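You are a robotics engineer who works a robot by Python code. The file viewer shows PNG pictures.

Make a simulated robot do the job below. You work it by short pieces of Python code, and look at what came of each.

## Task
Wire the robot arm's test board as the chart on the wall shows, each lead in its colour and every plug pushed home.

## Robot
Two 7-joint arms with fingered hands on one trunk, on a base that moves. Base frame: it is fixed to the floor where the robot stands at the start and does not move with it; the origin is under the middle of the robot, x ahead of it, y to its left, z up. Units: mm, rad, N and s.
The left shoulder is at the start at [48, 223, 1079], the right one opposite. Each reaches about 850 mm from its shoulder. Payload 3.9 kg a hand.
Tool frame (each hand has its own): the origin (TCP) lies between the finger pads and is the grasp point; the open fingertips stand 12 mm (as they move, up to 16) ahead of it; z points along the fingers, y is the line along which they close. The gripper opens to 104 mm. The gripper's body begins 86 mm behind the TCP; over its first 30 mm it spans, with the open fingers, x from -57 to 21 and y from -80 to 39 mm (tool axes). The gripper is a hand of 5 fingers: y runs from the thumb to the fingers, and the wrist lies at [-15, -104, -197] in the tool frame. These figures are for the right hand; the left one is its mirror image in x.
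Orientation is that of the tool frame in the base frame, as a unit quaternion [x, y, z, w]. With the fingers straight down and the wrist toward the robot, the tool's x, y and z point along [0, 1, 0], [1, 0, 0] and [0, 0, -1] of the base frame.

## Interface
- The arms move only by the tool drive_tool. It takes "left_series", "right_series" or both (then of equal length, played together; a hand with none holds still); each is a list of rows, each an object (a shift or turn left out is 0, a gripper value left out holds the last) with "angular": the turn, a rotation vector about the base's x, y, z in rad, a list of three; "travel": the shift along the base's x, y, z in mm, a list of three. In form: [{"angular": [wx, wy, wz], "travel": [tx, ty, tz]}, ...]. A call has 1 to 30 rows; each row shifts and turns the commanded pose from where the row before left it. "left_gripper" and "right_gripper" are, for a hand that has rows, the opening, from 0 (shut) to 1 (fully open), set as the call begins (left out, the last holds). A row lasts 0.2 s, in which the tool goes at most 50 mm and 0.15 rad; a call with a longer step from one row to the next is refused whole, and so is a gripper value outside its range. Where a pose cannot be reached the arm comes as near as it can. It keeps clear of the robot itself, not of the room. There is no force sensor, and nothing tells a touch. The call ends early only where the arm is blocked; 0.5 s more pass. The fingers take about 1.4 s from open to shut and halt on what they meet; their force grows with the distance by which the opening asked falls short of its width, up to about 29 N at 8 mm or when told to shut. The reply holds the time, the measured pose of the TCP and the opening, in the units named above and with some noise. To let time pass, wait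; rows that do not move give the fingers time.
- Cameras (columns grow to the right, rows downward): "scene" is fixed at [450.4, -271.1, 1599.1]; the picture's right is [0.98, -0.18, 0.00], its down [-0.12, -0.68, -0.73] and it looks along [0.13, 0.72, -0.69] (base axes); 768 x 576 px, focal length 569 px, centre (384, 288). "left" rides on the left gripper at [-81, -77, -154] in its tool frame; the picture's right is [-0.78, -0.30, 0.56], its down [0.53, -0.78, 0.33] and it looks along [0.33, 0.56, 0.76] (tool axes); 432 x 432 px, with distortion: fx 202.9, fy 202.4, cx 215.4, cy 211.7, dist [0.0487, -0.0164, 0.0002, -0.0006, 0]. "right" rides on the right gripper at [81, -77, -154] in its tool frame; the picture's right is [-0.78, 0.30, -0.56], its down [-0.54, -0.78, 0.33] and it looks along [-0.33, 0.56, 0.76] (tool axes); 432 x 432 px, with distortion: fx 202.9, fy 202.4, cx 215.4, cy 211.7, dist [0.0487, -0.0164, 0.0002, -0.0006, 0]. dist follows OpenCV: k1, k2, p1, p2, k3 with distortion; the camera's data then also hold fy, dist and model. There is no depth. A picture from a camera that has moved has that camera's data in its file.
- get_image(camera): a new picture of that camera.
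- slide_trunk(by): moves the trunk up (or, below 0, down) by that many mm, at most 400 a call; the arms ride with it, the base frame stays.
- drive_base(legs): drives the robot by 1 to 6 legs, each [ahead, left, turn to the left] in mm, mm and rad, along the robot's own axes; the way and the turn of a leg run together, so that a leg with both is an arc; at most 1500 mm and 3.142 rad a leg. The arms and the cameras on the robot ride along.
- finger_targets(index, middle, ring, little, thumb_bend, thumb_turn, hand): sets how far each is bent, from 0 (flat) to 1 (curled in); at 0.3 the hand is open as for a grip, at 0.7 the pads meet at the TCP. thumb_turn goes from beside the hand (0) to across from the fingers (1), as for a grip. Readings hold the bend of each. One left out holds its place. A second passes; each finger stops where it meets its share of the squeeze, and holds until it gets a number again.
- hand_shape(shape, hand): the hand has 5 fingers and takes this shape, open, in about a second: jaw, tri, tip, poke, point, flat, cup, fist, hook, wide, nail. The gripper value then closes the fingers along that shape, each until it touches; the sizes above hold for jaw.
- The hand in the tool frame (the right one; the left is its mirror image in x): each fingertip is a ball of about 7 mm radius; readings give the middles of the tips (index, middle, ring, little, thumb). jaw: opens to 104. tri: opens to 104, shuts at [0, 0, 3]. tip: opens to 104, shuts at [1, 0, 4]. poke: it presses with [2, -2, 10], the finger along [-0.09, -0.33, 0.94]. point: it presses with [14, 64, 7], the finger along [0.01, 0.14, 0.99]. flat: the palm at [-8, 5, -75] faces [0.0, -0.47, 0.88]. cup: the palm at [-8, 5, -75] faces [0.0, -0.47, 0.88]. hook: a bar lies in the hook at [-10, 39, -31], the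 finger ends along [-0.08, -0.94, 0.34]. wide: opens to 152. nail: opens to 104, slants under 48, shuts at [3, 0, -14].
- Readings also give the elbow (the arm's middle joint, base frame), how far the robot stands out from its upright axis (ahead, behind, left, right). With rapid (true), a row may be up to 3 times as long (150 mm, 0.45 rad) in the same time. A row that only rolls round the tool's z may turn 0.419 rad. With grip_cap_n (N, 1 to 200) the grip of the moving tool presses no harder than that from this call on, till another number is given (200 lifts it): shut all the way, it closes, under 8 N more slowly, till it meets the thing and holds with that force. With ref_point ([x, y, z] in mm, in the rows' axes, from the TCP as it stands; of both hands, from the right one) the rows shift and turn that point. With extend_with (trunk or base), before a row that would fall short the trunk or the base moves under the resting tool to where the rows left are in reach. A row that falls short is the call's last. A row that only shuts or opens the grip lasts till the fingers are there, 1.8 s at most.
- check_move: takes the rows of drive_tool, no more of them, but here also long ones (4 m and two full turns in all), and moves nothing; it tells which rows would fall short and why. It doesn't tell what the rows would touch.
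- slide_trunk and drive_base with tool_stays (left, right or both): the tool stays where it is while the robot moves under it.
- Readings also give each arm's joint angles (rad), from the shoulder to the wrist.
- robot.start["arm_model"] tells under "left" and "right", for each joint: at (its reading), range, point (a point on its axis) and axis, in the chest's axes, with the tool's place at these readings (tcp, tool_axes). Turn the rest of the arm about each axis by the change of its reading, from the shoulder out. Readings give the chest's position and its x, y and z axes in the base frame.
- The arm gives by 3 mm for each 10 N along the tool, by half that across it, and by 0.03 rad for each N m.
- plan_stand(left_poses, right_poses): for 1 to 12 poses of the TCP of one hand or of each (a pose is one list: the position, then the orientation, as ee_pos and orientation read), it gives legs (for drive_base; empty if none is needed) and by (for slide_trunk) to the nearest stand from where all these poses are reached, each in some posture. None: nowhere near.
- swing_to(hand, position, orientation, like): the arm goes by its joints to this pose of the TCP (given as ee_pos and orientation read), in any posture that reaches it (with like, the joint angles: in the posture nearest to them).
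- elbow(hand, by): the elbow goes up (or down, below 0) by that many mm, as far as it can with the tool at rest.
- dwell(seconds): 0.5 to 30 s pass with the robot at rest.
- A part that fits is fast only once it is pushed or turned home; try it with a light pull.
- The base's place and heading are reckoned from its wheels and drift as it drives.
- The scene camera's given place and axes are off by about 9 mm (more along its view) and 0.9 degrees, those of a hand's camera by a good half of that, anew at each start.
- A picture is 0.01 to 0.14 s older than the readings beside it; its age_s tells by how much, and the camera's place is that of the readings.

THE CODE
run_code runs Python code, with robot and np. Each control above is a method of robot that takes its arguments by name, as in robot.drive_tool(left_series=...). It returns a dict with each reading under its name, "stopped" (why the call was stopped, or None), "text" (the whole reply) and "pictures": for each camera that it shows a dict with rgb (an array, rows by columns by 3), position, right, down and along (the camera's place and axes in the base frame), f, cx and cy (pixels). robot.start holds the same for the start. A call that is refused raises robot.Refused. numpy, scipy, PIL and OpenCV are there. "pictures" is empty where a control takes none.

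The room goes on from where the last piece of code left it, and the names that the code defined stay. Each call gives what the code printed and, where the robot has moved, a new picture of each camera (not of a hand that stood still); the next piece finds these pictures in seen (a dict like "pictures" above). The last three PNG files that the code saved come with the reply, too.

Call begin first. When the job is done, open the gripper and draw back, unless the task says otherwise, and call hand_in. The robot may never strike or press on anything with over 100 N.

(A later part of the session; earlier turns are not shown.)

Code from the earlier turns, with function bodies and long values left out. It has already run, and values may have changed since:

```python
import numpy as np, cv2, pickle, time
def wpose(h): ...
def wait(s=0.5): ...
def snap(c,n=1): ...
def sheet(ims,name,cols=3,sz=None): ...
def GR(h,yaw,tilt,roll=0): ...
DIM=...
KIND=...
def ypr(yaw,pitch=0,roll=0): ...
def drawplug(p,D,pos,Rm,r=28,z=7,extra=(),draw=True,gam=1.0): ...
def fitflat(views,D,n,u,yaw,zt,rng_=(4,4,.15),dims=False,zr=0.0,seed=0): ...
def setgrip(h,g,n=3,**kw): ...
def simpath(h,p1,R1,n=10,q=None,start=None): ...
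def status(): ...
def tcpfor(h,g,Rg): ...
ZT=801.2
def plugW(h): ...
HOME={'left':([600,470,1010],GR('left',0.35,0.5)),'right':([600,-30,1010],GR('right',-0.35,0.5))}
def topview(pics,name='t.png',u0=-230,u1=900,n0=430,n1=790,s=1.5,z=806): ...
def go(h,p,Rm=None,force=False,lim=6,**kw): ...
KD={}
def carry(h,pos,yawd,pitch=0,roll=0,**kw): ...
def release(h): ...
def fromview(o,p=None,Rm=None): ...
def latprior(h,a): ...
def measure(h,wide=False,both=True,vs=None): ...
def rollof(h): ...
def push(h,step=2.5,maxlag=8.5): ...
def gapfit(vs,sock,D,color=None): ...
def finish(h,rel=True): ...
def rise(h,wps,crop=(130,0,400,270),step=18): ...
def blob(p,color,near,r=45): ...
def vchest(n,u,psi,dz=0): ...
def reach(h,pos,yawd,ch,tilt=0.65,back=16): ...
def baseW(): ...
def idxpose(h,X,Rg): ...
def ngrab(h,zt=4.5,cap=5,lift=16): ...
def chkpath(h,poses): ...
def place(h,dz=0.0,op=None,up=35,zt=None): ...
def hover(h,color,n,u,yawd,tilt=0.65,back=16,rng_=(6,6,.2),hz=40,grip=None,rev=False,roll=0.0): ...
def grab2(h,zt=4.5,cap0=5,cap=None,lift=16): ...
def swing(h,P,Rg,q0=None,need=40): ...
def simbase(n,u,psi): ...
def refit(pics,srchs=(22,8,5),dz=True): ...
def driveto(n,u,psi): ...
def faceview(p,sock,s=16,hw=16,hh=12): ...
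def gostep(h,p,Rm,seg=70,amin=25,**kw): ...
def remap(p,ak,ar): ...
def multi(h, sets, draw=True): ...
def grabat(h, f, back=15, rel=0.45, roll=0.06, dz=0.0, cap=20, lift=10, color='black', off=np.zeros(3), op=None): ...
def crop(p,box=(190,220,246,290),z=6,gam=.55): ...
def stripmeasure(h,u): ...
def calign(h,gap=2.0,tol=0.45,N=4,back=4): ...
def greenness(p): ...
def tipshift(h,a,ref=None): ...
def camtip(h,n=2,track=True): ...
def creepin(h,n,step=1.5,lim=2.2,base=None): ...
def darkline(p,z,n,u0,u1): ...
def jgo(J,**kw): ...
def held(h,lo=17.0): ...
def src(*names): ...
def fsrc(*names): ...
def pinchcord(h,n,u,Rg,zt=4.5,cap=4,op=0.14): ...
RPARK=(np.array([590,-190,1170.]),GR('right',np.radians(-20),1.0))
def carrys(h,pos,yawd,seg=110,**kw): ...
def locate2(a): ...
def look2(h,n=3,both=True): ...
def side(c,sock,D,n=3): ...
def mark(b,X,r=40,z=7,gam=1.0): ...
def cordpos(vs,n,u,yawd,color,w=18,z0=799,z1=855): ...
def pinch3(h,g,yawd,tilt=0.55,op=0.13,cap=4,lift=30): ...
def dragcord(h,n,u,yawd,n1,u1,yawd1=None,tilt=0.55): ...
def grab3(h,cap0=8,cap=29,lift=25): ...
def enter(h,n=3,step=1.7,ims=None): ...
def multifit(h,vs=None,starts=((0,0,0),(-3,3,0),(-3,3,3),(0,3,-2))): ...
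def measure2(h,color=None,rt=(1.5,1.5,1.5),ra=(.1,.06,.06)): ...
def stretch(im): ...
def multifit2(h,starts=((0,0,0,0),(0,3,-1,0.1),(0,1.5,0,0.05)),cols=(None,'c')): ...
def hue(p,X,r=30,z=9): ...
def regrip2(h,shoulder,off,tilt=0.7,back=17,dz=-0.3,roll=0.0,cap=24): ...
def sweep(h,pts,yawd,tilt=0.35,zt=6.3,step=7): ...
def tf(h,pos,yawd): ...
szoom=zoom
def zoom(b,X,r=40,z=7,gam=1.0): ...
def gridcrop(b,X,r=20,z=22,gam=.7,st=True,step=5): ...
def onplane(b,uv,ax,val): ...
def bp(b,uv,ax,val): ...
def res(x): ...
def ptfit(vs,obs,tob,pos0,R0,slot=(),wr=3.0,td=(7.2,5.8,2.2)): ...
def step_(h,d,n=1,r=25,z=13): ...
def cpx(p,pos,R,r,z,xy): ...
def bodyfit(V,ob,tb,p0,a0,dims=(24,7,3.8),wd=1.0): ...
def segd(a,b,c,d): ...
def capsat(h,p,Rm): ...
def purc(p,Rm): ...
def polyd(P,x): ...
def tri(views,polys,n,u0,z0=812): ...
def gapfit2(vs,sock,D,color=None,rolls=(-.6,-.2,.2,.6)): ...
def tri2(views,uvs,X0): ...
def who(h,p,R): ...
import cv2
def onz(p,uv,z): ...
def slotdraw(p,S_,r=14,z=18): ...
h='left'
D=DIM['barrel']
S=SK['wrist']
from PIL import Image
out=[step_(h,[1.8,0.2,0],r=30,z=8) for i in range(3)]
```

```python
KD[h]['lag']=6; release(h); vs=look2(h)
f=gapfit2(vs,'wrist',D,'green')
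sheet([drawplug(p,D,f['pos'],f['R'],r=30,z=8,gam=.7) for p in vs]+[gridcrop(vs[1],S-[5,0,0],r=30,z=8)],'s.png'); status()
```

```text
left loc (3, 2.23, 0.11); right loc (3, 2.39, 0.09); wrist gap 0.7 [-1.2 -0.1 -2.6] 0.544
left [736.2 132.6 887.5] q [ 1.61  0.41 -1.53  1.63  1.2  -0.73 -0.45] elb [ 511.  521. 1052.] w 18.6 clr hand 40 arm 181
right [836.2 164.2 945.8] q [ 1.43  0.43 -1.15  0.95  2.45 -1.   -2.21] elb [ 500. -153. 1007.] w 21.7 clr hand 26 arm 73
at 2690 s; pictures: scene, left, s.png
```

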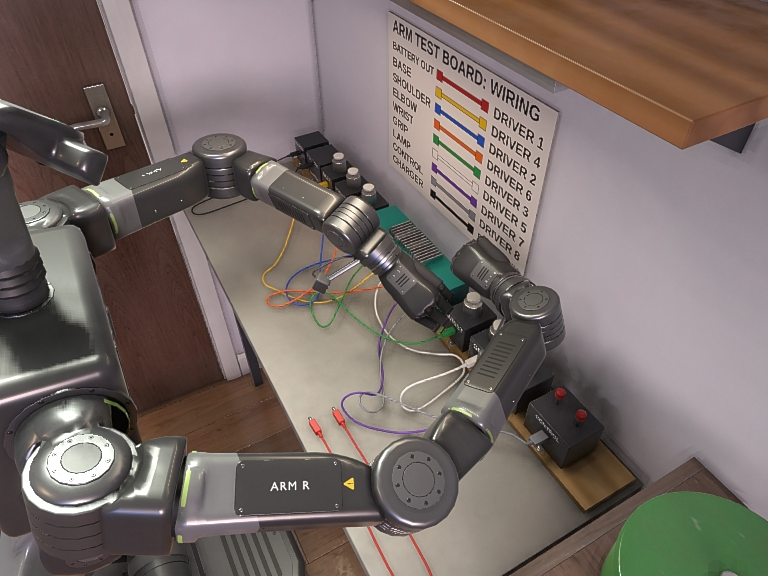

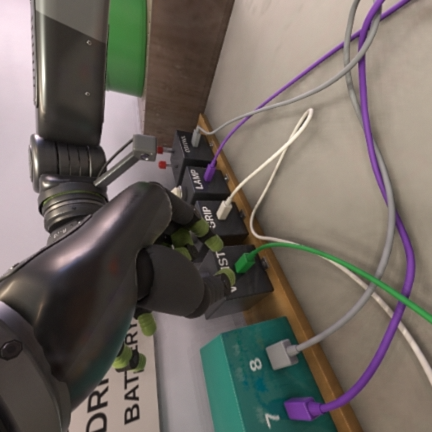

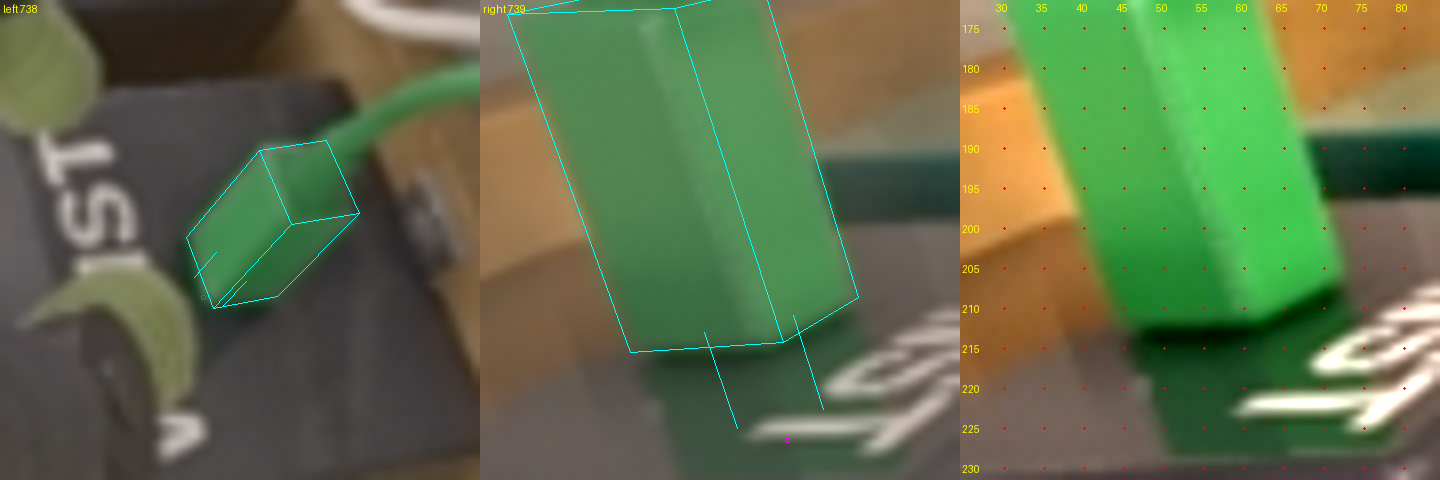

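```python
fsrc('fromview'); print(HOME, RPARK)
p,Rm=wpose('left'); go('left',p+[-90,60,70],Rm)
fromview('right'); status()
```

```text
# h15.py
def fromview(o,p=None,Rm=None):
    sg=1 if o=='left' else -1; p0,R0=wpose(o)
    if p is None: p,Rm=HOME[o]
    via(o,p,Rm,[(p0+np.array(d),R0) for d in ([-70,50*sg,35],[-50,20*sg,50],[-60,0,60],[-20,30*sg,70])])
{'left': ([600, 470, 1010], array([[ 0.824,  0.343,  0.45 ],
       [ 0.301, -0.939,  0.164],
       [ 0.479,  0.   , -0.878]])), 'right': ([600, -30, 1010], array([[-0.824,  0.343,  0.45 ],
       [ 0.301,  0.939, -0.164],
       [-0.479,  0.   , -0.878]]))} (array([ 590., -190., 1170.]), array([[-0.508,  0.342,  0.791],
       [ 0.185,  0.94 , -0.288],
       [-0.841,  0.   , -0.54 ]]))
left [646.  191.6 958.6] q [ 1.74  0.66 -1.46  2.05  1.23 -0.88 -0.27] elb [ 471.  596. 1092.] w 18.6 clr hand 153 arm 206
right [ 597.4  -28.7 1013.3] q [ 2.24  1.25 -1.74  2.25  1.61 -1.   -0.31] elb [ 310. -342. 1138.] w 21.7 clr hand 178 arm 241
at 2695 s; pictures: scene, right, left
```

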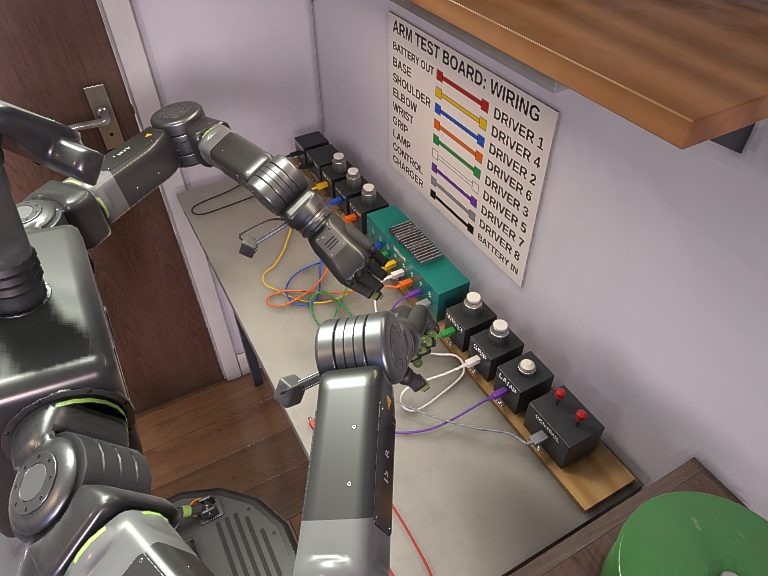

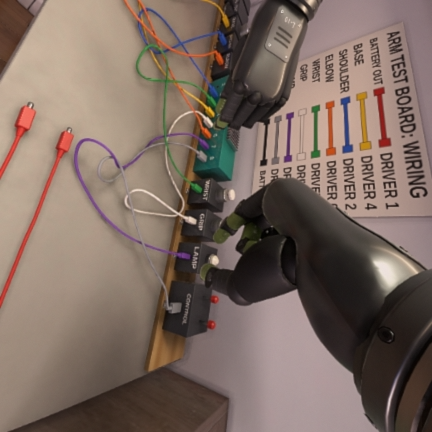

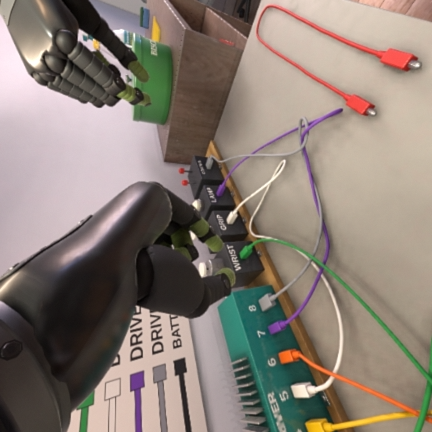

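```python
pl=snap('left',2); locate2(pl); pr=snap('right',2); locate2(pr)
gostep('left',*HOME['left']); gostep('right',*RPARK); wait(0.5)
sc=snap('scene',3)
topview([sc],'t.png',-240,880,430,830,1.7,ZT+2)
print(KIND, DIM)
for nm,(n,u,y) in dict(red1=(524,103,91),red2=(483,106,91)).items():
    f=fitflat([pl,pr],DIM[KIND['red']],n,u,np.radians(y),ZT,(8,8,.2)); print(nm,f['pos'].round(1),np.degrees(f['yaw']).round(1),f['score'])
status()
```

```text
left clear [148, 117, 90, 72, 60]
right clear [181, 165, 142, 125]
{'red': 'barrel', 'yellow': 'barrel', 'blue': 'barrel', 'orange': 'barrel', 'green': 'barrel', 'white': 'barrel', 'purple': 'jack', 'grey': 'usba', 'black': 'usbc', 'blackE': 'usbc_e'} {'barrel': {'L': 25.0, 'W': 10.5, 'H': 10.4, 'P': 10.0, 'pw': 5.5, 'ph': None}, 'jack': {'L': 24.3, 'W': 9.5, 'H': 9.3, 'P': 14, 'pw': 3.5, 'ph': None}, 'usba': {'L': 24, 'W': 15.0, 'H': 7.7, 'P': 9, 'pw': 11.6, 'ph': 4.4}, 'usbc': {'L': 24.8, 'W': 12.8, 'H': 6.4, 'P': 6.5, 'pw': 8.3, 'ph': 2.5}, 'usbc_e': {'L': 24.8, 'W': 6.4, 'H': 12.8, 'P': 6.5, 'pw': 2.5, 'ph': 8.3}}
red1 [521.5 101.9 806.4] 90.8 0.3625682940563207
red2 [479.9 104.1 806.4] 93.6 0.39924797677537016
left [ 598.6  470.3 1009.9] q [ 1.81  1.41 -1.29  2.17  1.7  -1.1  -0.58] elb [ 272.  732. 1095.] w 18.6 clr hand 177 arm 60
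right [ 590.8 -188.7 1168.8] q [ 2.39  1.59 -1.46  2.1   1.74 -1.15 -0.95] elb [ 215. -364. 1091.] w 21.7 clr hand 125 arm 295
at 2705 s; pictures: scene, right, left, t.png
```

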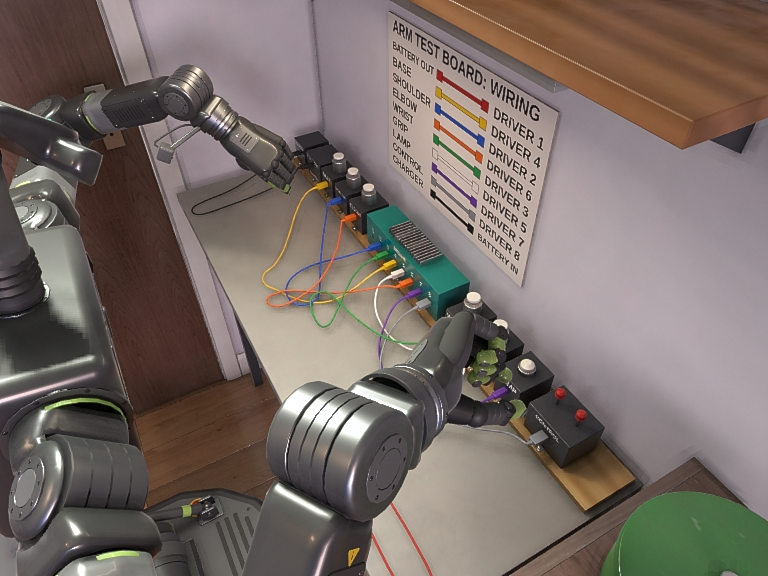

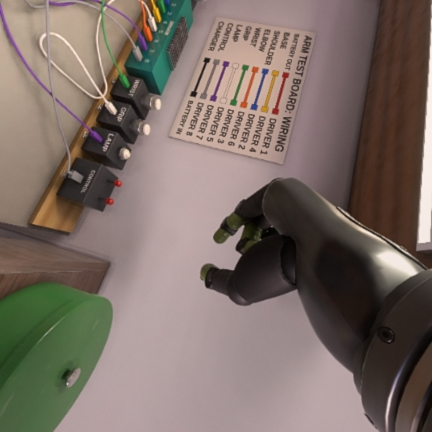

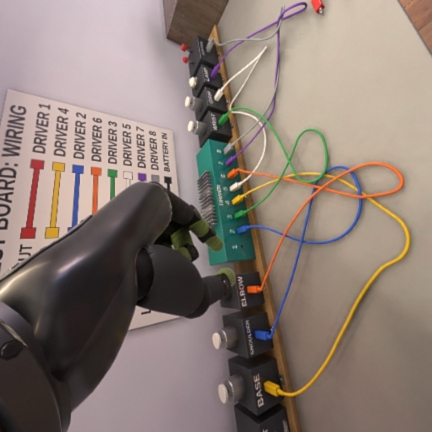

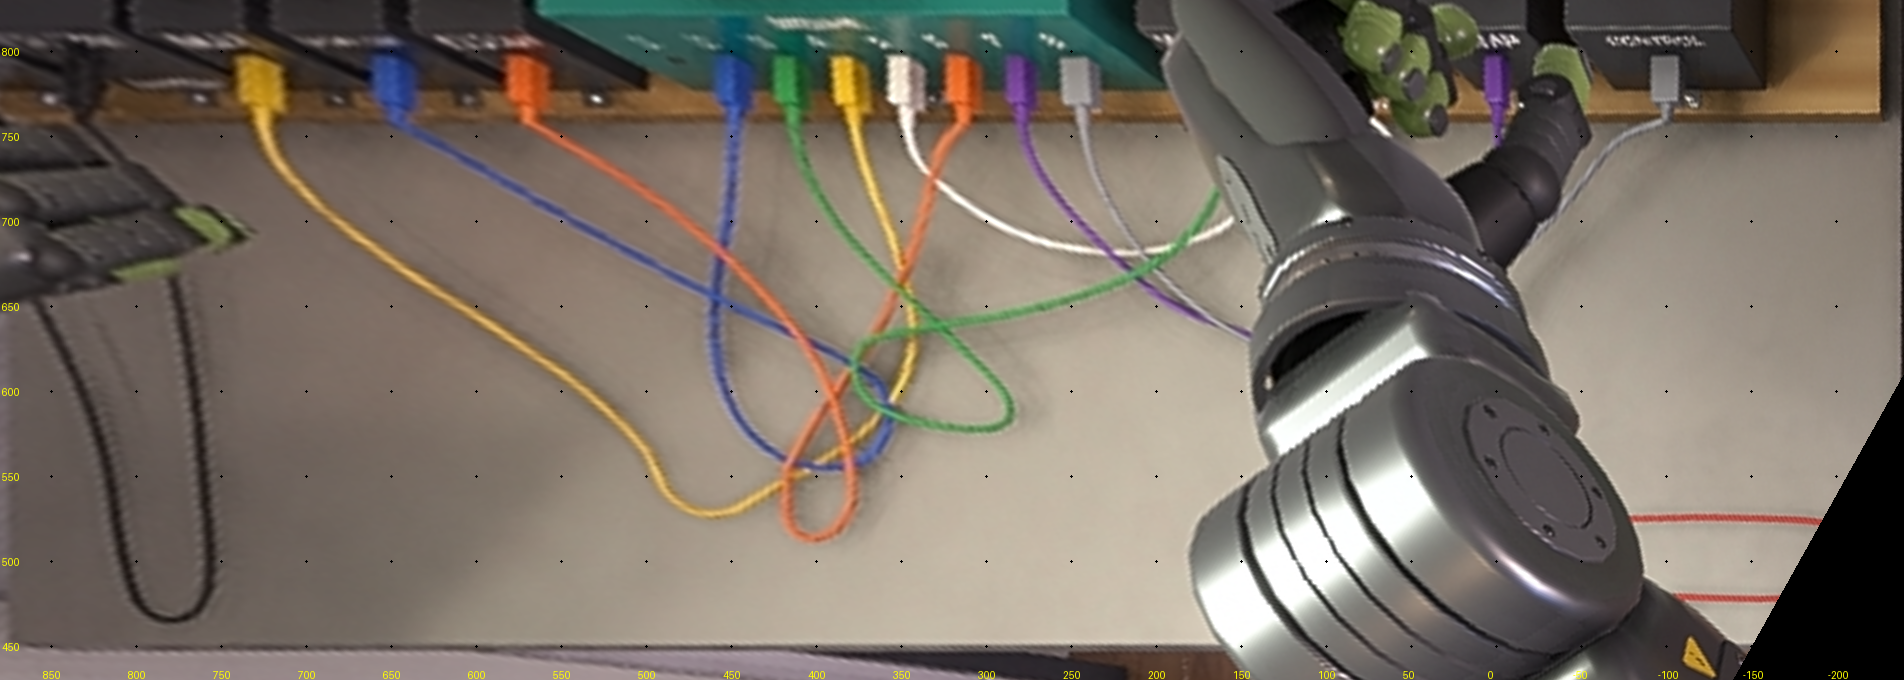

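```python
fsrc('simpath'); fsrc('chkpath'); fsrc('gostep'); fsrc('who'); fsrc('GR'); fsrc('go')
```

```text
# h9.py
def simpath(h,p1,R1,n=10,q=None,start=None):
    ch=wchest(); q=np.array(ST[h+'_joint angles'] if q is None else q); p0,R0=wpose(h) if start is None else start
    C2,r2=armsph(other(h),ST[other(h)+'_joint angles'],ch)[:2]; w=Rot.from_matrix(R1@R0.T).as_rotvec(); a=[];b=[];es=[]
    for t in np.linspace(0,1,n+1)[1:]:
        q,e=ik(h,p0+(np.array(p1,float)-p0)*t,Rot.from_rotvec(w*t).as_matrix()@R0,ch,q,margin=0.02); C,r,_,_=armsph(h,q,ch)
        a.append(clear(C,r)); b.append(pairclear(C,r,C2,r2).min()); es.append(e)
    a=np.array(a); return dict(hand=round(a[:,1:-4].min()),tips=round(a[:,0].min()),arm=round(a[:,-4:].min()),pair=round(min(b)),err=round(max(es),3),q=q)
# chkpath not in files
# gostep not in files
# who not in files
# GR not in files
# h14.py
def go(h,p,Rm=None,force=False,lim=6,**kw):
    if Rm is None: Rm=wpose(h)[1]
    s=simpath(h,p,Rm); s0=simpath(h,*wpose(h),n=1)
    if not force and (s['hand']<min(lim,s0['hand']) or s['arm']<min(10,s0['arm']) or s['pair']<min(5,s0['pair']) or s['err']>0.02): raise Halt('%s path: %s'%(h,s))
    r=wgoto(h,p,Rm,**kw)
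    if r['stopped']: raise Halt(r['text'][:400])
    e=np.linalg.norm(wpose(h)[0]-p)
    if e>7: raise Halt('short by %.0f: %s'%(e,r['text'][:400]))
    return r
at 2705 s; pictures: none, as the robot has not moved
```

```python
def gp(h,n,u,yawd,z,tilt=0.65,back=15,roll=0.0):
    yaw=np.radians(yawd); Rg=GR(h,yaw,tilt,roll); g=np.array([n,u,z])+ypr(yaw)@[-back,0,0]; return tcpfor(h,g,Rg),Rg
def simseq(h,poses):
    q=None; st=None
    for P in poses:
        s=simpath(h,*P,q=q,start=st); q=s['q']; st=P; print({k:(v if k!='q' else np.round(v,2).tolist()) for k,v in s.items()})
print('right'); simseq('right',[HOME['right'],gp('right',480,104,93,ZT+107),gp('right',480,104,93,ZT+40),gp('right',480,104,93,ZT+9),gp('right',480,104,93,ZT+60),gp('right',545,250,35,ZT+60),gp('right',545,250,35,ZT+9)])
print('left'); simseq('left',[gp('left',545,250,35,ZT+107),gp('left',545,250,35,ZT+9),gp('left',545,250,35,ZT+100),gp('left',600,500,0,ZT+120),gp('left',735,480,0,850)])
```

```text
right
{'hand': 134, 'tips': 196, 'arm': 238, 'pair': 367, 'err': 0.0, 'q': [2.16, 1.25, -1.67, 2.25, 1.59, -1.0, -0.31]}
{'hand': 109, 'tips': 99, 'arm': 132, 'pair': 328, 'err': 0.0, 'q': [1.73, 0.87, -1.62, 1.96, 2.46, -1.44, -2.4]}
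{'hand': 42, 'tips': 32, 'arm': 101, 'pair': 330, 'err': 0.0, 'q': [1.61, 0.85, -1.69, 1.93, 2.34, -1.36, -2.5]}
{'hand': 11, 'tips': 1, 'arm': 88, 'pair': 347, 'err': 0.0, 'q': [1.55, 0.84, -1.72, 1.9, 2.3, -1.33, -2.54]}
{'hand': 16, 'tips': 6, 'arm': 90, 'pair': 340, 'err': 0.0, 'q': [1.64, 0.86, -1.67, 1.94, 2.38, -1.38, -2.47]}
{'hand': 62, 'tips': 52, 'arm': 111, 'pair': 176, 'err': 0.0, 'q': [2.02, 0.49, -2.1, 2.17, 1.29, -0.24, -0.53]}
{'hand': 11, 'tips': 1, 'arm': 133, 'pair': 179, 'err': 0.0, 'q': [1.82, 0.51, -2.07, 2.13, 1.07, -0.29, -0.48]}
left
{'hand': 110, 'tips': 100, 'arm': 62, 'pair': 344, 'err': 0.073, 'q': [1.86, 0.46, -1.72, 2.49, 0.75, -1.6, 0.9]}
{'hand': 12, 'tips': 2, 'arm': 155, 'pair': 349, 'err': 0.03, 'q': [1.94, 0.27, -2.24, 2.45, 0.41, -1.45, 1.31]}
{'hand': 21, 'tips': 11, 'arm': 140, 'pair': 347, 'err': 0.03, 'q': [2.54, 0.12, -2.3, 2.49, 0.76, -1.04, 1.51]}
{'hand': 104, 'tips': 95, 'arm': 47, 'pair': 364, 'err': 0.122, 'q': [2.72, 1.67, -2.51, 2.15, 1.93, -0.87, -1.4]}
{'hand': 40, 'tips': 42, 'arm': 48, 'pair': 597, 'err': 0.0, 'q': [2.11, 1.11, -2.32, 1.69, 2.5, -0.46, -1.91]}
at 2705 s; pictures: none, as the robot has not moved
```

```python
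for (n,u,y) in [(565,240,10),(565,240,0),(580,230,15)]:
    print(n,u,y)
    print(' right'); simseq('right',[HOME['right'],gp('right',480,104,93,ZT+60),gp('right',n,u,y,ZT+60),gp('right',n,u,y,ZT+9)])
    print(' left'); simseq('left',[gp('left',n,u,y,ZT+107),gp('left',n,u,y,ZT+9),gp('left',n,u,y,ZT+100),gp('left',620,480,0,ZT+120),gp('left',735,480,0,850)])
```

```text
565 240 10
 right
{'hand': 134, 'tips': 196, 'arm': 238, 'pair': 367, 'err': 0.0, 'q': [2.16, 1.25, -1.67, 2.25, 1.59, -1.0, -0.31]}
{'hand': 62, 'tips': 52, 'arm': 110, 'pair': 339, 'err': 0.0, 'q': [1.65, 0.86, -1.68, 1.94, 2.38, -1.38, -2.47]}
{'hand': 62, 'tips': 52, 'arm': 107, 'pair': 160, 'err': 0.001, 'q': [1.69, 0.51, -1.75, 2.27, 0.7, -0.84, 0.14]}
{'hand': 11, 'tips': 1, 'arm': 78, 'pair': 162, 'err': 0.0, 'q': [1.55, 0.51, -1.81, 2.22, 0.53, -0.81, 0.15]}
 left
{'hand': 110, 'tips': 100, 'arm': 61, 'pair': 356, 'err': 0.009, 'q': [1.59, 0.77, -1.48, 2.49, 0.77, -1.19, 0.22]}
{'hand': 12, 'tips': 2, 'arm': 119, 'pair': 361, 'err': 0.003, 'q': [1.33, 0.77, -1.63, 2.42, 0.37, -1.09, 0.24]}
{'hand': 21, 'tips': 11, 'arm': 124, 'pair': 360, 'err': 0.003, 'q': [1.57, 0.77, -1.48, 2.49, 0.74, -1.19, 0.22]}
{'hand': 105, 'tips': 95, 'arm': 50, 'pair': 379, 'err': 0.01, 'q': [1.63, 1.53, -1.47, 2.13, 1.93, -0.77, -1.35]}
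{'hand': 40, 'tips': 42, 'arm': 51, 'pair': 580, 'err': 0.0, 'q': [1.51, 1.2, -1.52, 1.69, 2.0, -0.68, -1.58]}
565 240 0
 right
{'hand': 134, 'tips': 196, 'arm': 238, 'pair': 367, 'err': 0.0, 'q': [2.16, 1.25, -1.67, 2.25, 1.59, -1.0, -0.31]}
{'hand': 62, 'tips': 52, 'arm': 110, 'pair': 339, 'err': 0.0, 'q': [1.65, 0.86, -1.68, 1.94, 2.38, -1.38, -2.47]}
{'hand': 62, 'tips': 52, 'arm': 102, 'pair': 153, 'err': 0.001, 'q': [1.63, 0.43, -1.71, 2.29, 0.6, -1.07, 0.33]}
{'hand': 11, 'tips': 1, 'arm': 81, 'pair': 156, 'err': 0.0, 'q': [1.51, 0.43, -1.78, 2.24, 0.43, -1.03, 0.34]}
 left
{'hand': 110, 'tips': 100, 'arm': 61, 'pair': 363, 'err': 0.0, 'q': [1.59, 0.87, -1.47, 2.47, 0.9, -0.99, -0.03]}
{'hand': 12, 'tips': 2, 'arm': 127, 'pair': 367, 'err': 0.0, 'q': [1.32, 0.86, -1.6, 2.4, 0.52, -0.88, -0.01]}
{'hand': 21, 'tips': 11, 'arm': 132, 'pair': 366, 'err': 0.0, 'q': [1.57, 0.87, -1.48, 2.47, 0.87, -0.98, -0.02]}
{'hand': 105, 'tips': 95, 'arm': 50, 'pair': 386, 'err': 0.0, 'q': [1.65, 1.53, -1.49, 2.13, 1.93, -0.77, -1.35]}
{'hand': 40, 'tips': 42, 'arm': 51, 'pair': 580, 'err': 0.0, 'q': [1.52, 1.2, -1.54, 1.69, 2.01, -0.67, -1.59]}
580 230 15
 right
{'hand': 134, 'tips': 196, 'arm': 238, 'pair': 367, 'err': 0.0, 'q': [2.16, 1.25, -1.67, 2.25, 1.59, -1.0, -0.31]}
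{'hand': 62, 'tips': 52, 'arm': 110, 'pair': 339, 'err': 0.0, 'q': [1.65, 0.86, -1.68, 1.94, 2.38, -1.38, -2.47]}
{'hand': 62, 'tips': 52, 'arm': 112, 'pair': 167, 'err': 0.001, 'q': [1.77, 0.57, -1.84, 2.22, 0.82, -0.65, -0.01]}
{'hand': 11, 'tips': 1, 'arm': 89, 'pair': 170, 'err': 0.0, 'q': [1.63, 0.56, -1.87, 2.17, 0.65, -0.63, 0.01]}
 left
{'hand': 110, 'tips': 100, 'arm': 62, 'pair': 344, 'err': 0.0, 'q': [1.62, 0.68, -1.51, 2.44, 0.72, -1.27, 0.33]}
{'hand': 12, 'tips': 2, 'arm': 123, 'pair': 349, 'err': 0.0, 'q': [1.38, 0.68, -1.67, 2.37, 0.35, -1.17, 0.36]}
{'hand': 21, 'tips': 11, 'arm': 129, 'pair': 348, 'err': 0.001, 'q': [1.6, 0.68, -1.52, 2.44, 0.69, -1.26, 0.33]}
{'hand': 105, 'tips': 95, 'arm': 51, 'pair': 369, 'err': 0.0, 'q': [1.7, 1.53, -1.54, 2.13, 1.93, -0.77, -1.35]}
{'hand': 40, 'tips': 42, 'arm': 51, 'pair': 580, 'err': 0.0, 'q': [1.56, 1.2, -1.59, 1.69, 2.03, -0.66, -1.6]}
at 2705 s; pictures: none, as the robot has not moved
```

```python
h='right'; gostep(h,*HOME[h]); gostep(h,*gp(h,480,104,93,ZT+107,roll=0.02))
a=hover(h,'red',480,104,93.6,tilt=0.65,back=15,roll=0.02); sheet([a],'s.png'); status()
```

```text
right clear [144, 167, 181, 176]
right clear [184, 174, 162, 146, 138, 122, 113, 99]
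seen [481.4 104.  806.4] 94.8 score 0.41
left [ 599.9  471.4 1008.5] q [ 1.81  1.41 -1.29  2.17  1.7  -1.09 -0.58] elb [ 273.  728. 1093.] w 18.6 clr hand 177 arm 60
right [480.8  85.9 851.2] q [ 1.57  0.86 -1.62  1.92  2.35 -1.41 -2.48] elb [ 433. -269. 1049.] w 21.7 clr hand 50 arm 97
at 2721 s; pictures: scene, right, s.png
```

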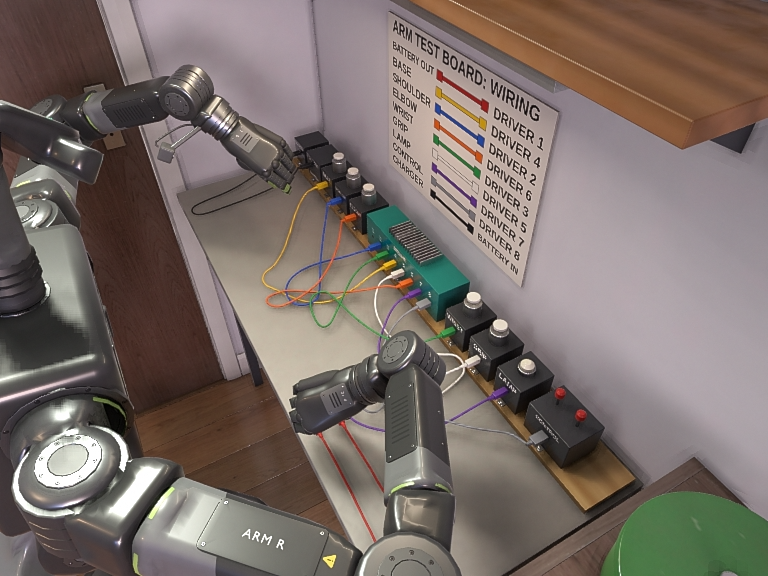

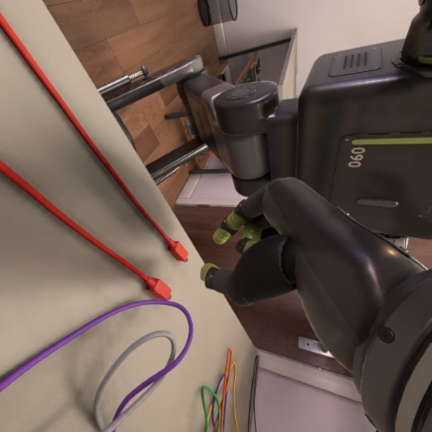

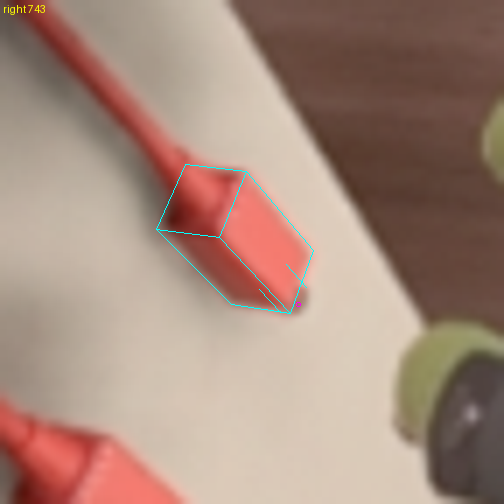

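```python
ims=grab3(h,cap=16); sheet(ims,'s.png'); print(held(h,15)); status()
```

```text
z [[811.6, 811.9], [810.4, 810.7], [809.0, 809.6], [808.3, 808.9]] tips [[463.8, 87.8, 808.3], [498.7, 90.8, 808.9]] want [482.6  89.1 806.4]
closed 0.6 [[469.4, 89.0, 807.4], [490.6, 90.2, 810.4]]
up [0.7, 8.8, 5.8] [0.2, -12.8, 3.3]
lifted 3.4 [0.7, 8.8, 5.8] [0.1, -12.8, 3.0]
([0.7, 8.8, 5.8], [0.1, -12.8, 3.0])
left [ 600.   471.  1009.4] q [ 1.81  1.41 -1.29  2.17  1.7  -1.1  -0.58] elb [ 273.  730. 1096.] w 18.6 clr hand 178 arm 60
right [480.1  87.1 835.5] q [ 1.57  0.83 -1.66  1.9   2.33 -1.41 -2.51] elb [ 439. -265. 1046.] w 3.4 clr hand 35 arm 94
at 2730 s; pictures: scene, right, s.png
```

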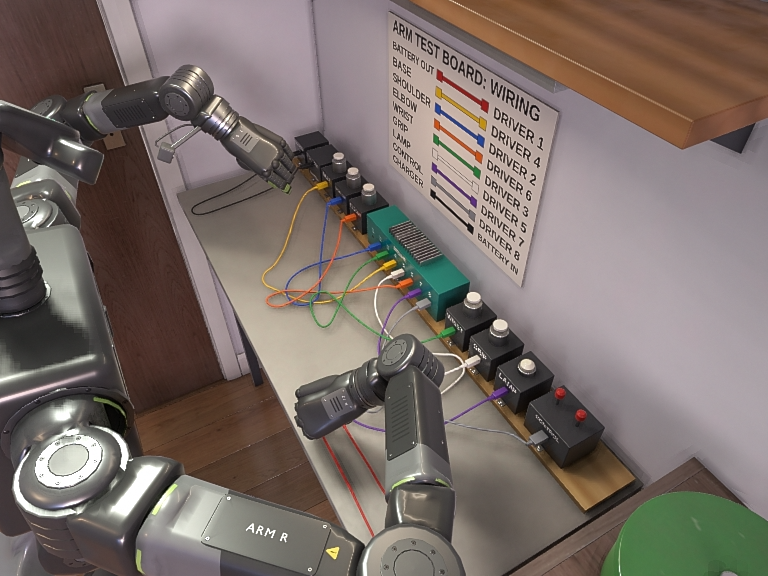

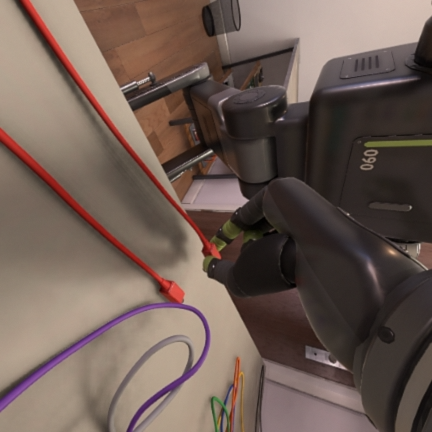

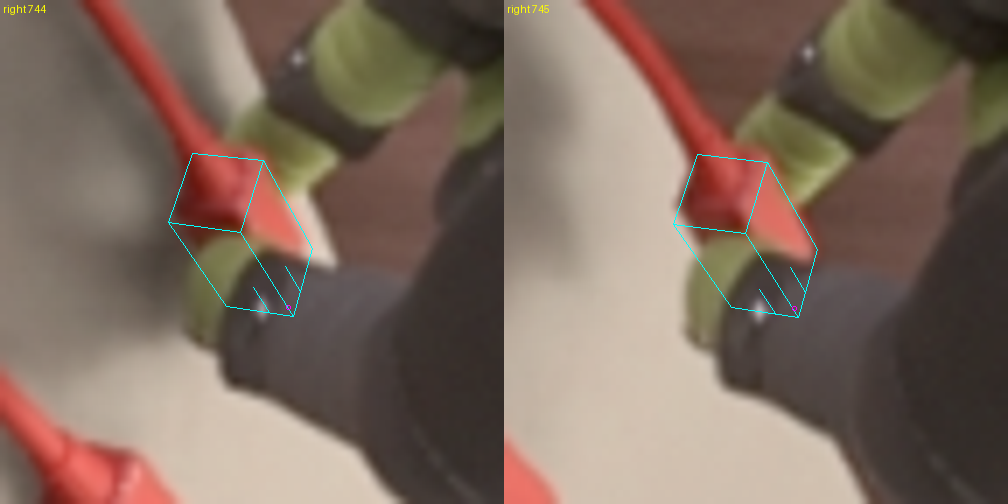

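```python
carry(h,[488,230,ZT+35],90,step=16); print(held(h,15))
carry(h,[535,262,ZT+35],45,step=16); print(held(h,15))
carry(h,[575,245,ZT+30],8,step=16); print(held(h,15)); wait(0.5)
a=snap(h,2); sheet([drawplug(a,KD[h]['D'],*plugW(h),r=36,z=7,gam=.7)],'s.png'); status()
```

```text
([0.7, 8.8, 5.8], [0.1, -12.8, 3.0])
([0.7, 8.8, 5.8], [-1.0, -10.8, 1.9])
([0.6, 10.9, 5.6], [0.7, -11.0, 2.7])
left [ 600.   471.2 1009.2] q [ 1.82  1.41 -1.28  2.17  1.7  -1.1  -0.58] elb [ 273.  728. 1090.] w 18.6 clr hand 178 arm 58
right [559.1 245.  838.4] q [ 1.56  0.51 -1.7   2.23  0.63 -0.87  0.11] elb [ 500. -180. 1034.] w 3.1 clr hand 39 arm 78
at 2737 s; pictures: scene, right, s.png
```

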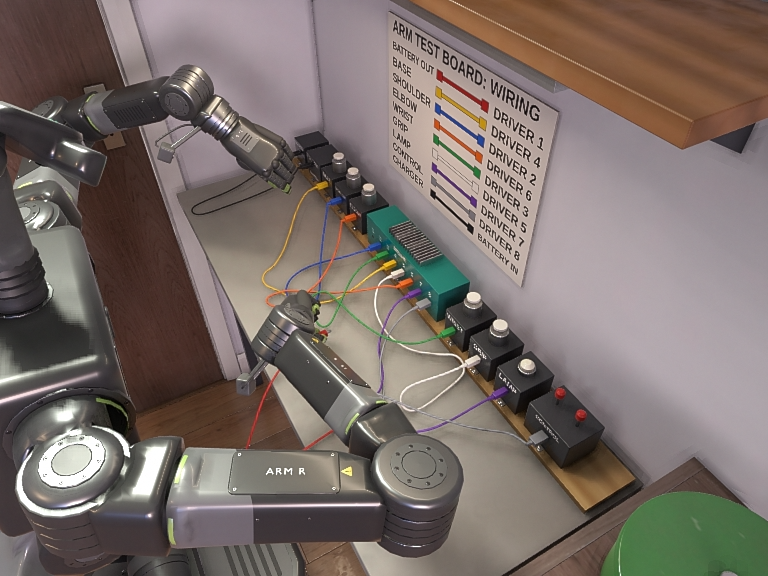

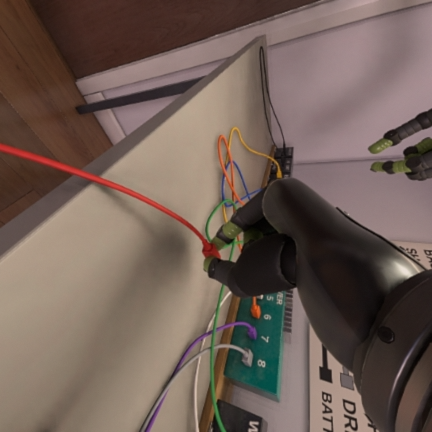

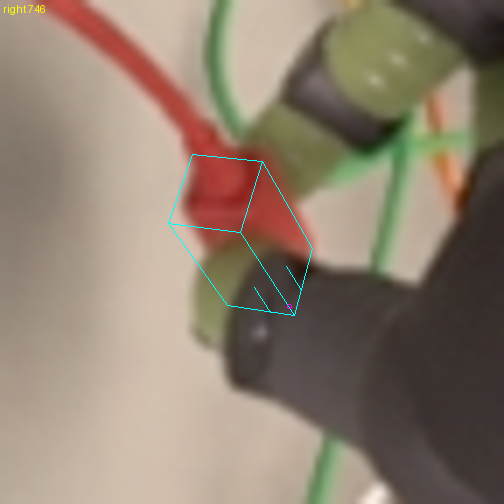

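```python
a=snap('left',2); sc=snap('scene',2)
Image.fromarray(cv2.resize(a['rgb'],None,fx=2.2,fy=2.2,interpolation=cv2.INTER_CUBIC)).save('v.png')
szoom((200,330,460,576),3.5,name='z.png')
```

```text
Traceback (most recent call last):
  File "code440", line 3, in <module>
    szoom((200,330,460,576),3.5,name='z.png')
    ~~~~~^^^^^^^^^^^^^^^^^^^^^^^^^^^^^^^^^^^^
  File "code302", line 5, in zoom
    s=snap('scene',n); im=Image.fromarray(np.clip(s['rgb'],0,255).astype(np.uint8)).crop(box); im=im.resize((im.width*z,im.height*z),Image.BICUBIC)
                                                                                                  ~~~~~~~~~^^^^^^^^^^^^^^^^^^^^^^^^^^^^^^^^^^^^^^^^
TypeError: 'float' object cannot be interpreted as an integer
at 2737 s; pictures: v.png
```

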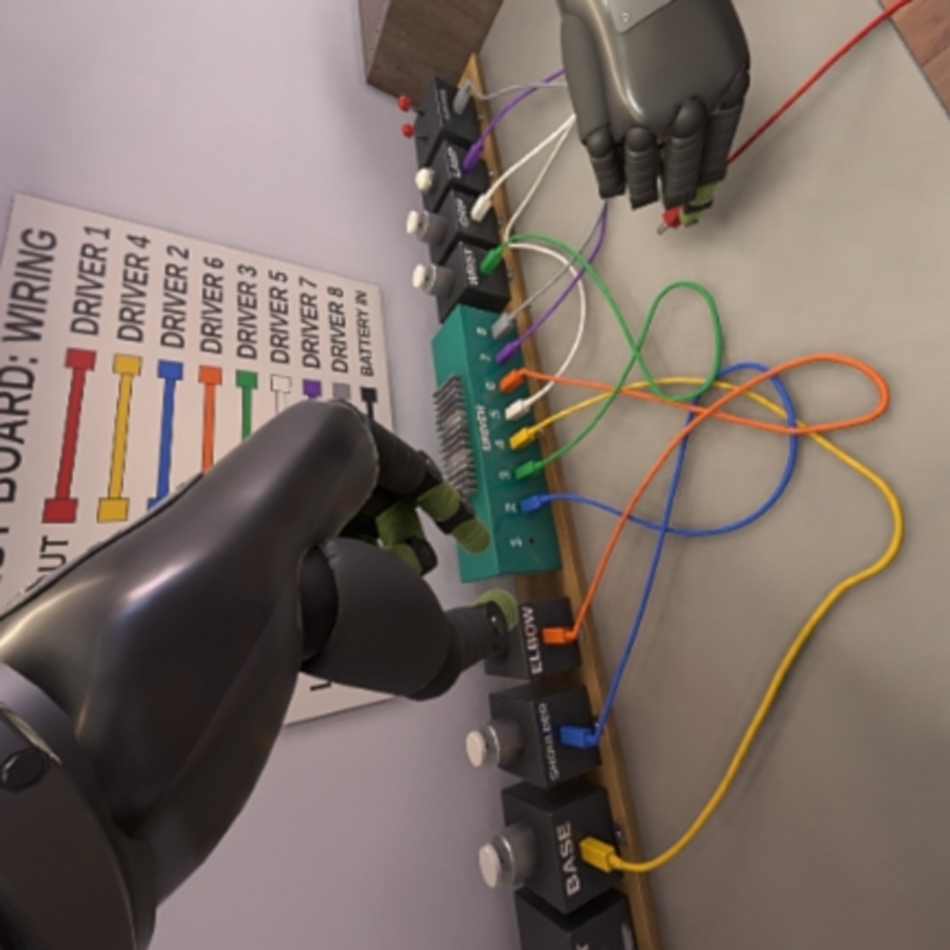

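```python
P=gp('left',560,470,-65,1000,tilt=0.55); print(simpath('left',*P))
gostep('left',*P); wait(0.5)
a=snap('left',2)
Image.fromarray(cv2.resize(a['rgb'],None,fx=2.2,fy=2.2,interpolation=cv2.INTER_CUBIC)).save('v.png')
szoom((200,330,460,576),3,name='z.png')
```

```text
{'hand': 114, 'tips': 191, 'arm': 55, 'pair': 166, 'err': 0.0, 'q': array([ 1.711,  1.205, -1.263,  1.621,  2.454, -1.863, -2.205])}
left clear [55, 56, 57, 61, 68, 77]
at 2744 s; pictures: scene, left, v.png, z.png
```

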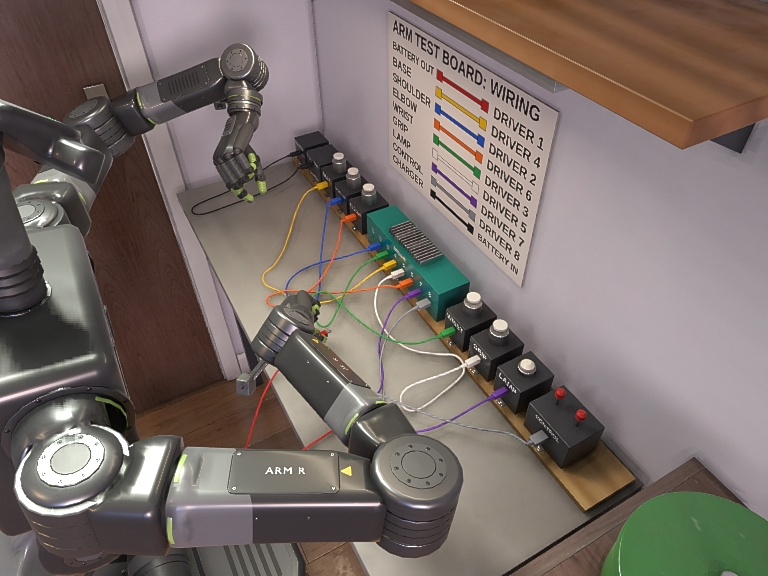

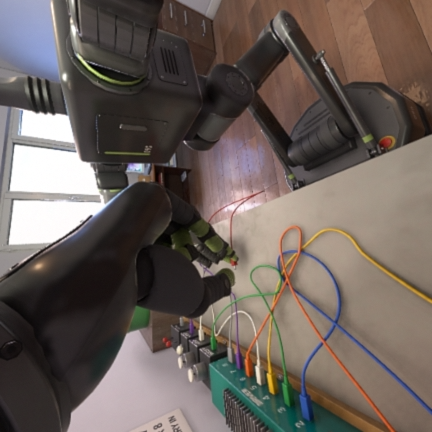

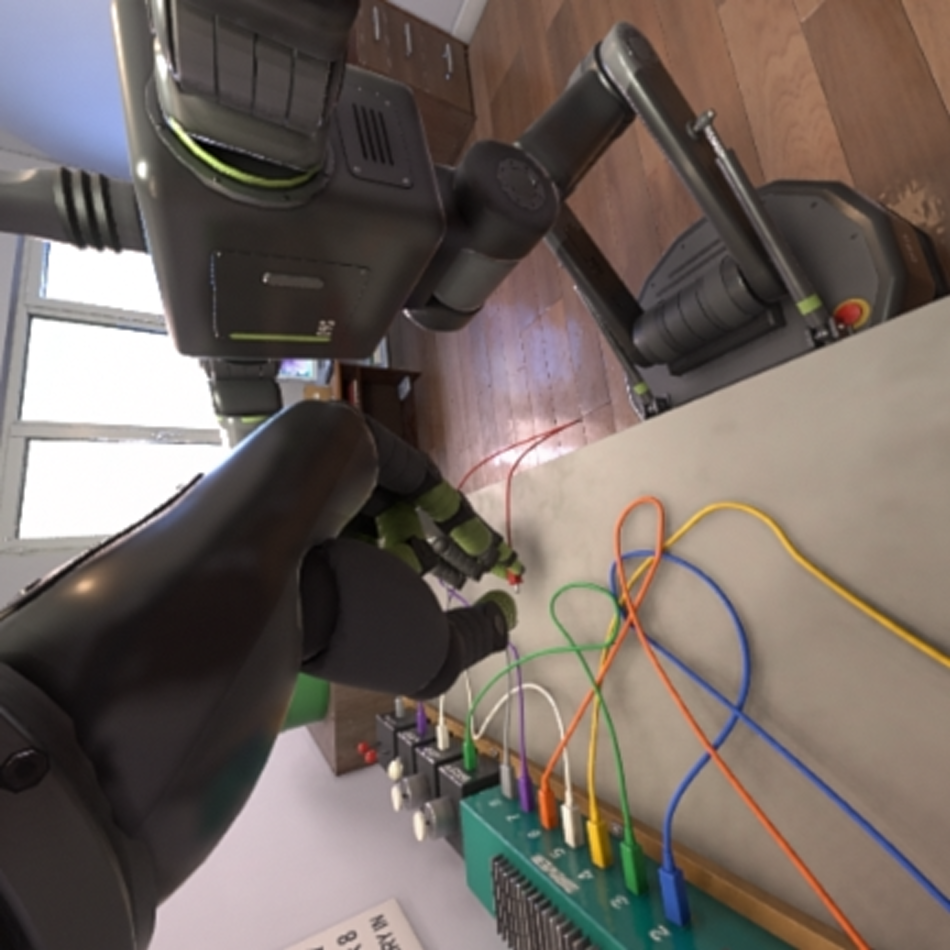

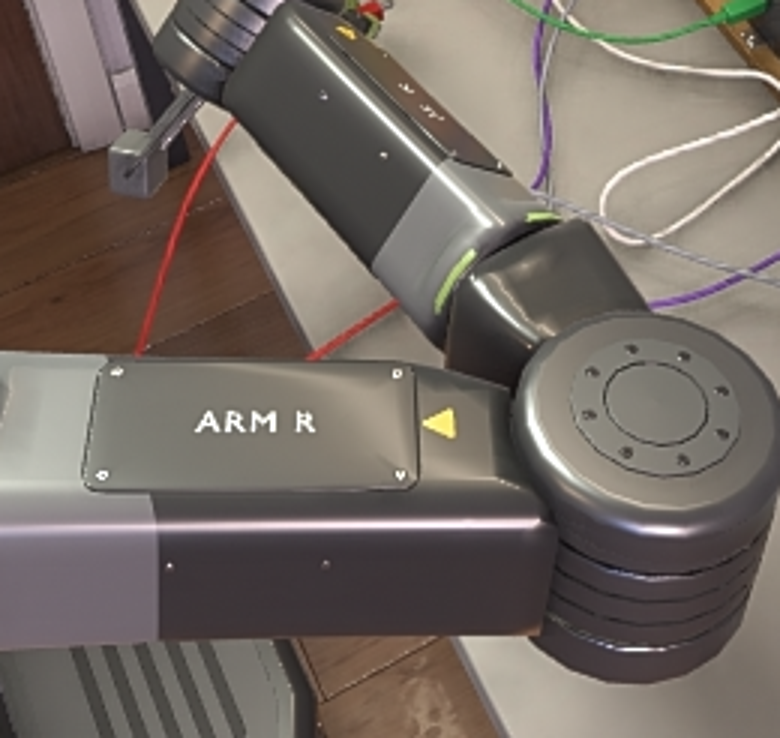

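```python
P=gp('left',500,470,-35,980,tilt=0.65); print(simpath('left',*P))
gostep('left',*P); wait(0.5)
a=snap('left',2)
Image.fromarray(cv2.resize(a['rgb'],None,fx=2.2,fy=2.2,interpolation=cv2.INTER_CUBIC)).save('v.png')
topview([a],'t.png',-50,400,400,700,2.5,ZT+5)
```

```text
{'hand': 122, 'tips': 172, 'arm': 49, 'pair': 187, 'err': 0.0, 'q': array([ 1.626,  1.688, -1.26 ,  2.125,  2.472, -1.32 , -1.983])}
left clear [59, 51, 58]
at 2748 s; pictures: scene, left, v.png, t.png
```

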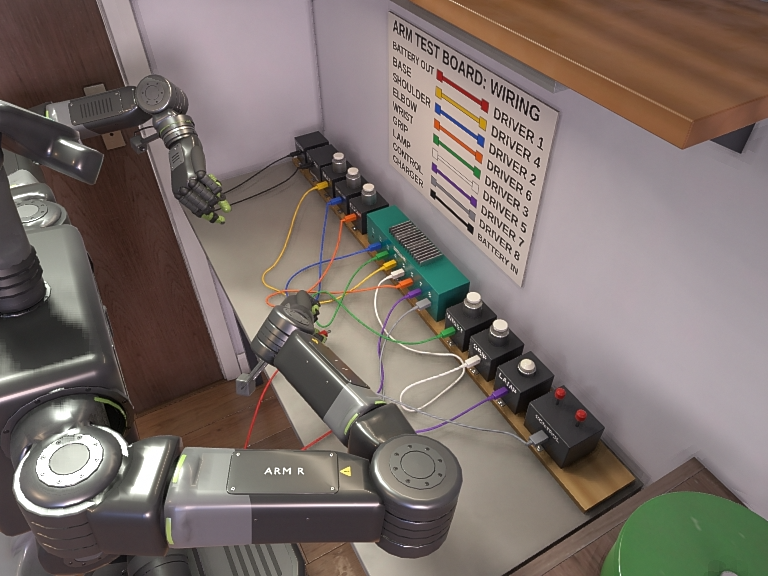

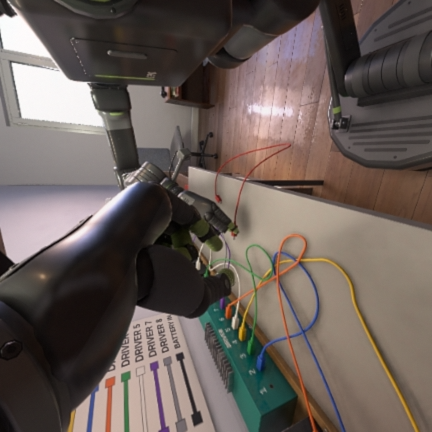

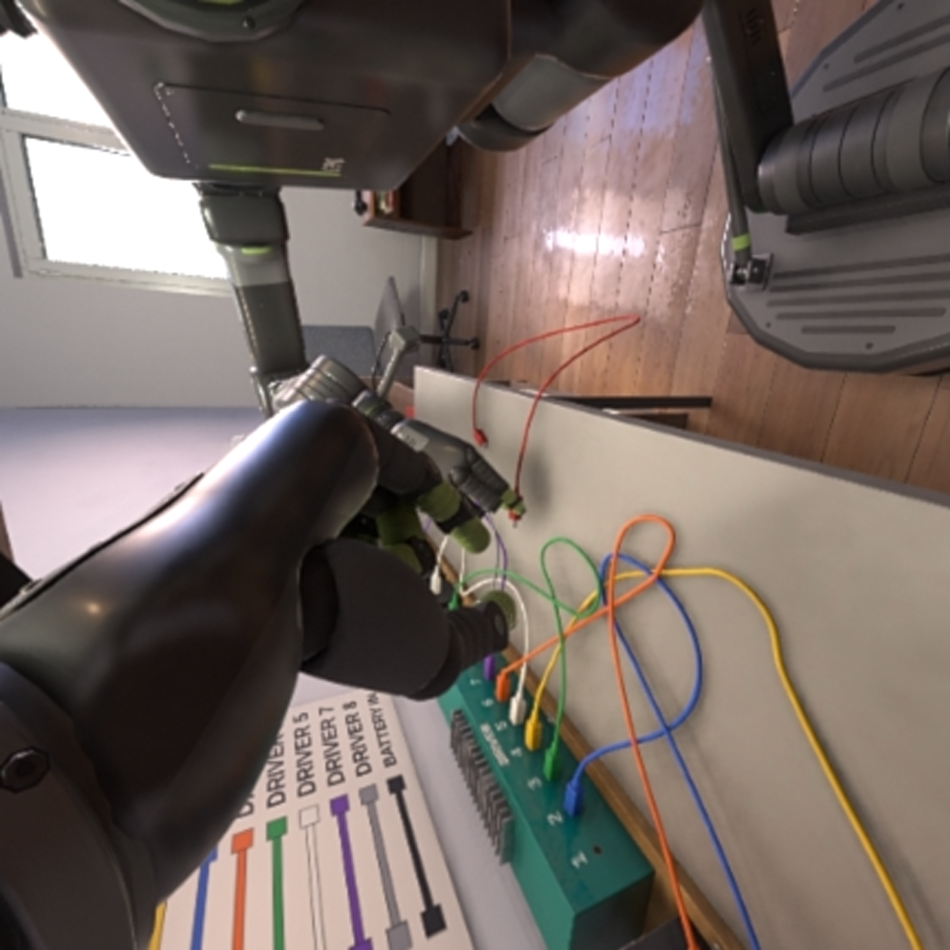

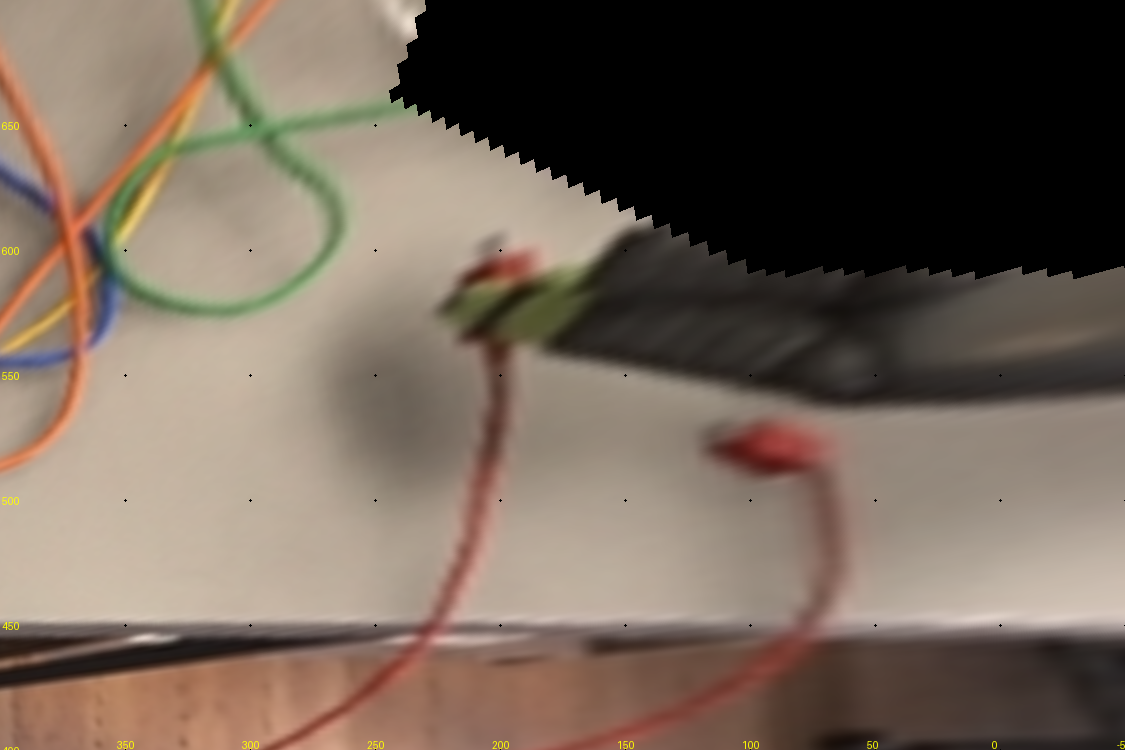

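```python
place(h); a=snap(h,2); f=fitflat([a],DIM['barrel'],575,245,np.radians(5),ZT,(10,10,.4)); print(f['pos'].round(1),np.degrees(f['yaw']).round(1),f['score']); RED2=f
sheet([drawplug(a,DIM['barrel'],f['pos'],f['R'],r=36,z=7,gam=.7)],'s.png'); status()
```

```text
down [[559.2, 255.9, 807.3], [560.5, 233.9, 809.1]] [573.9 246.2 804.7]
[570.9 244.9 806.4] 9.3 0.35150059411294965
left [485.5 478.6 985.2] q [ 1.6   1.69 -1.23  2.14  2.48 -1.32 -1.97] elb [ 186.  738. 1087.] w 18.6 clr hand 177 arm 59
right [558.  245.2 847.2] q [ 1.56  0.51 -1.69  2.23  0.65 -0.87  0.1 ] elb [ 497. -179. 1038.] w 18.1 clr hand 49 arm 81
at 2754 s; pictures: scene, right, s.png
```

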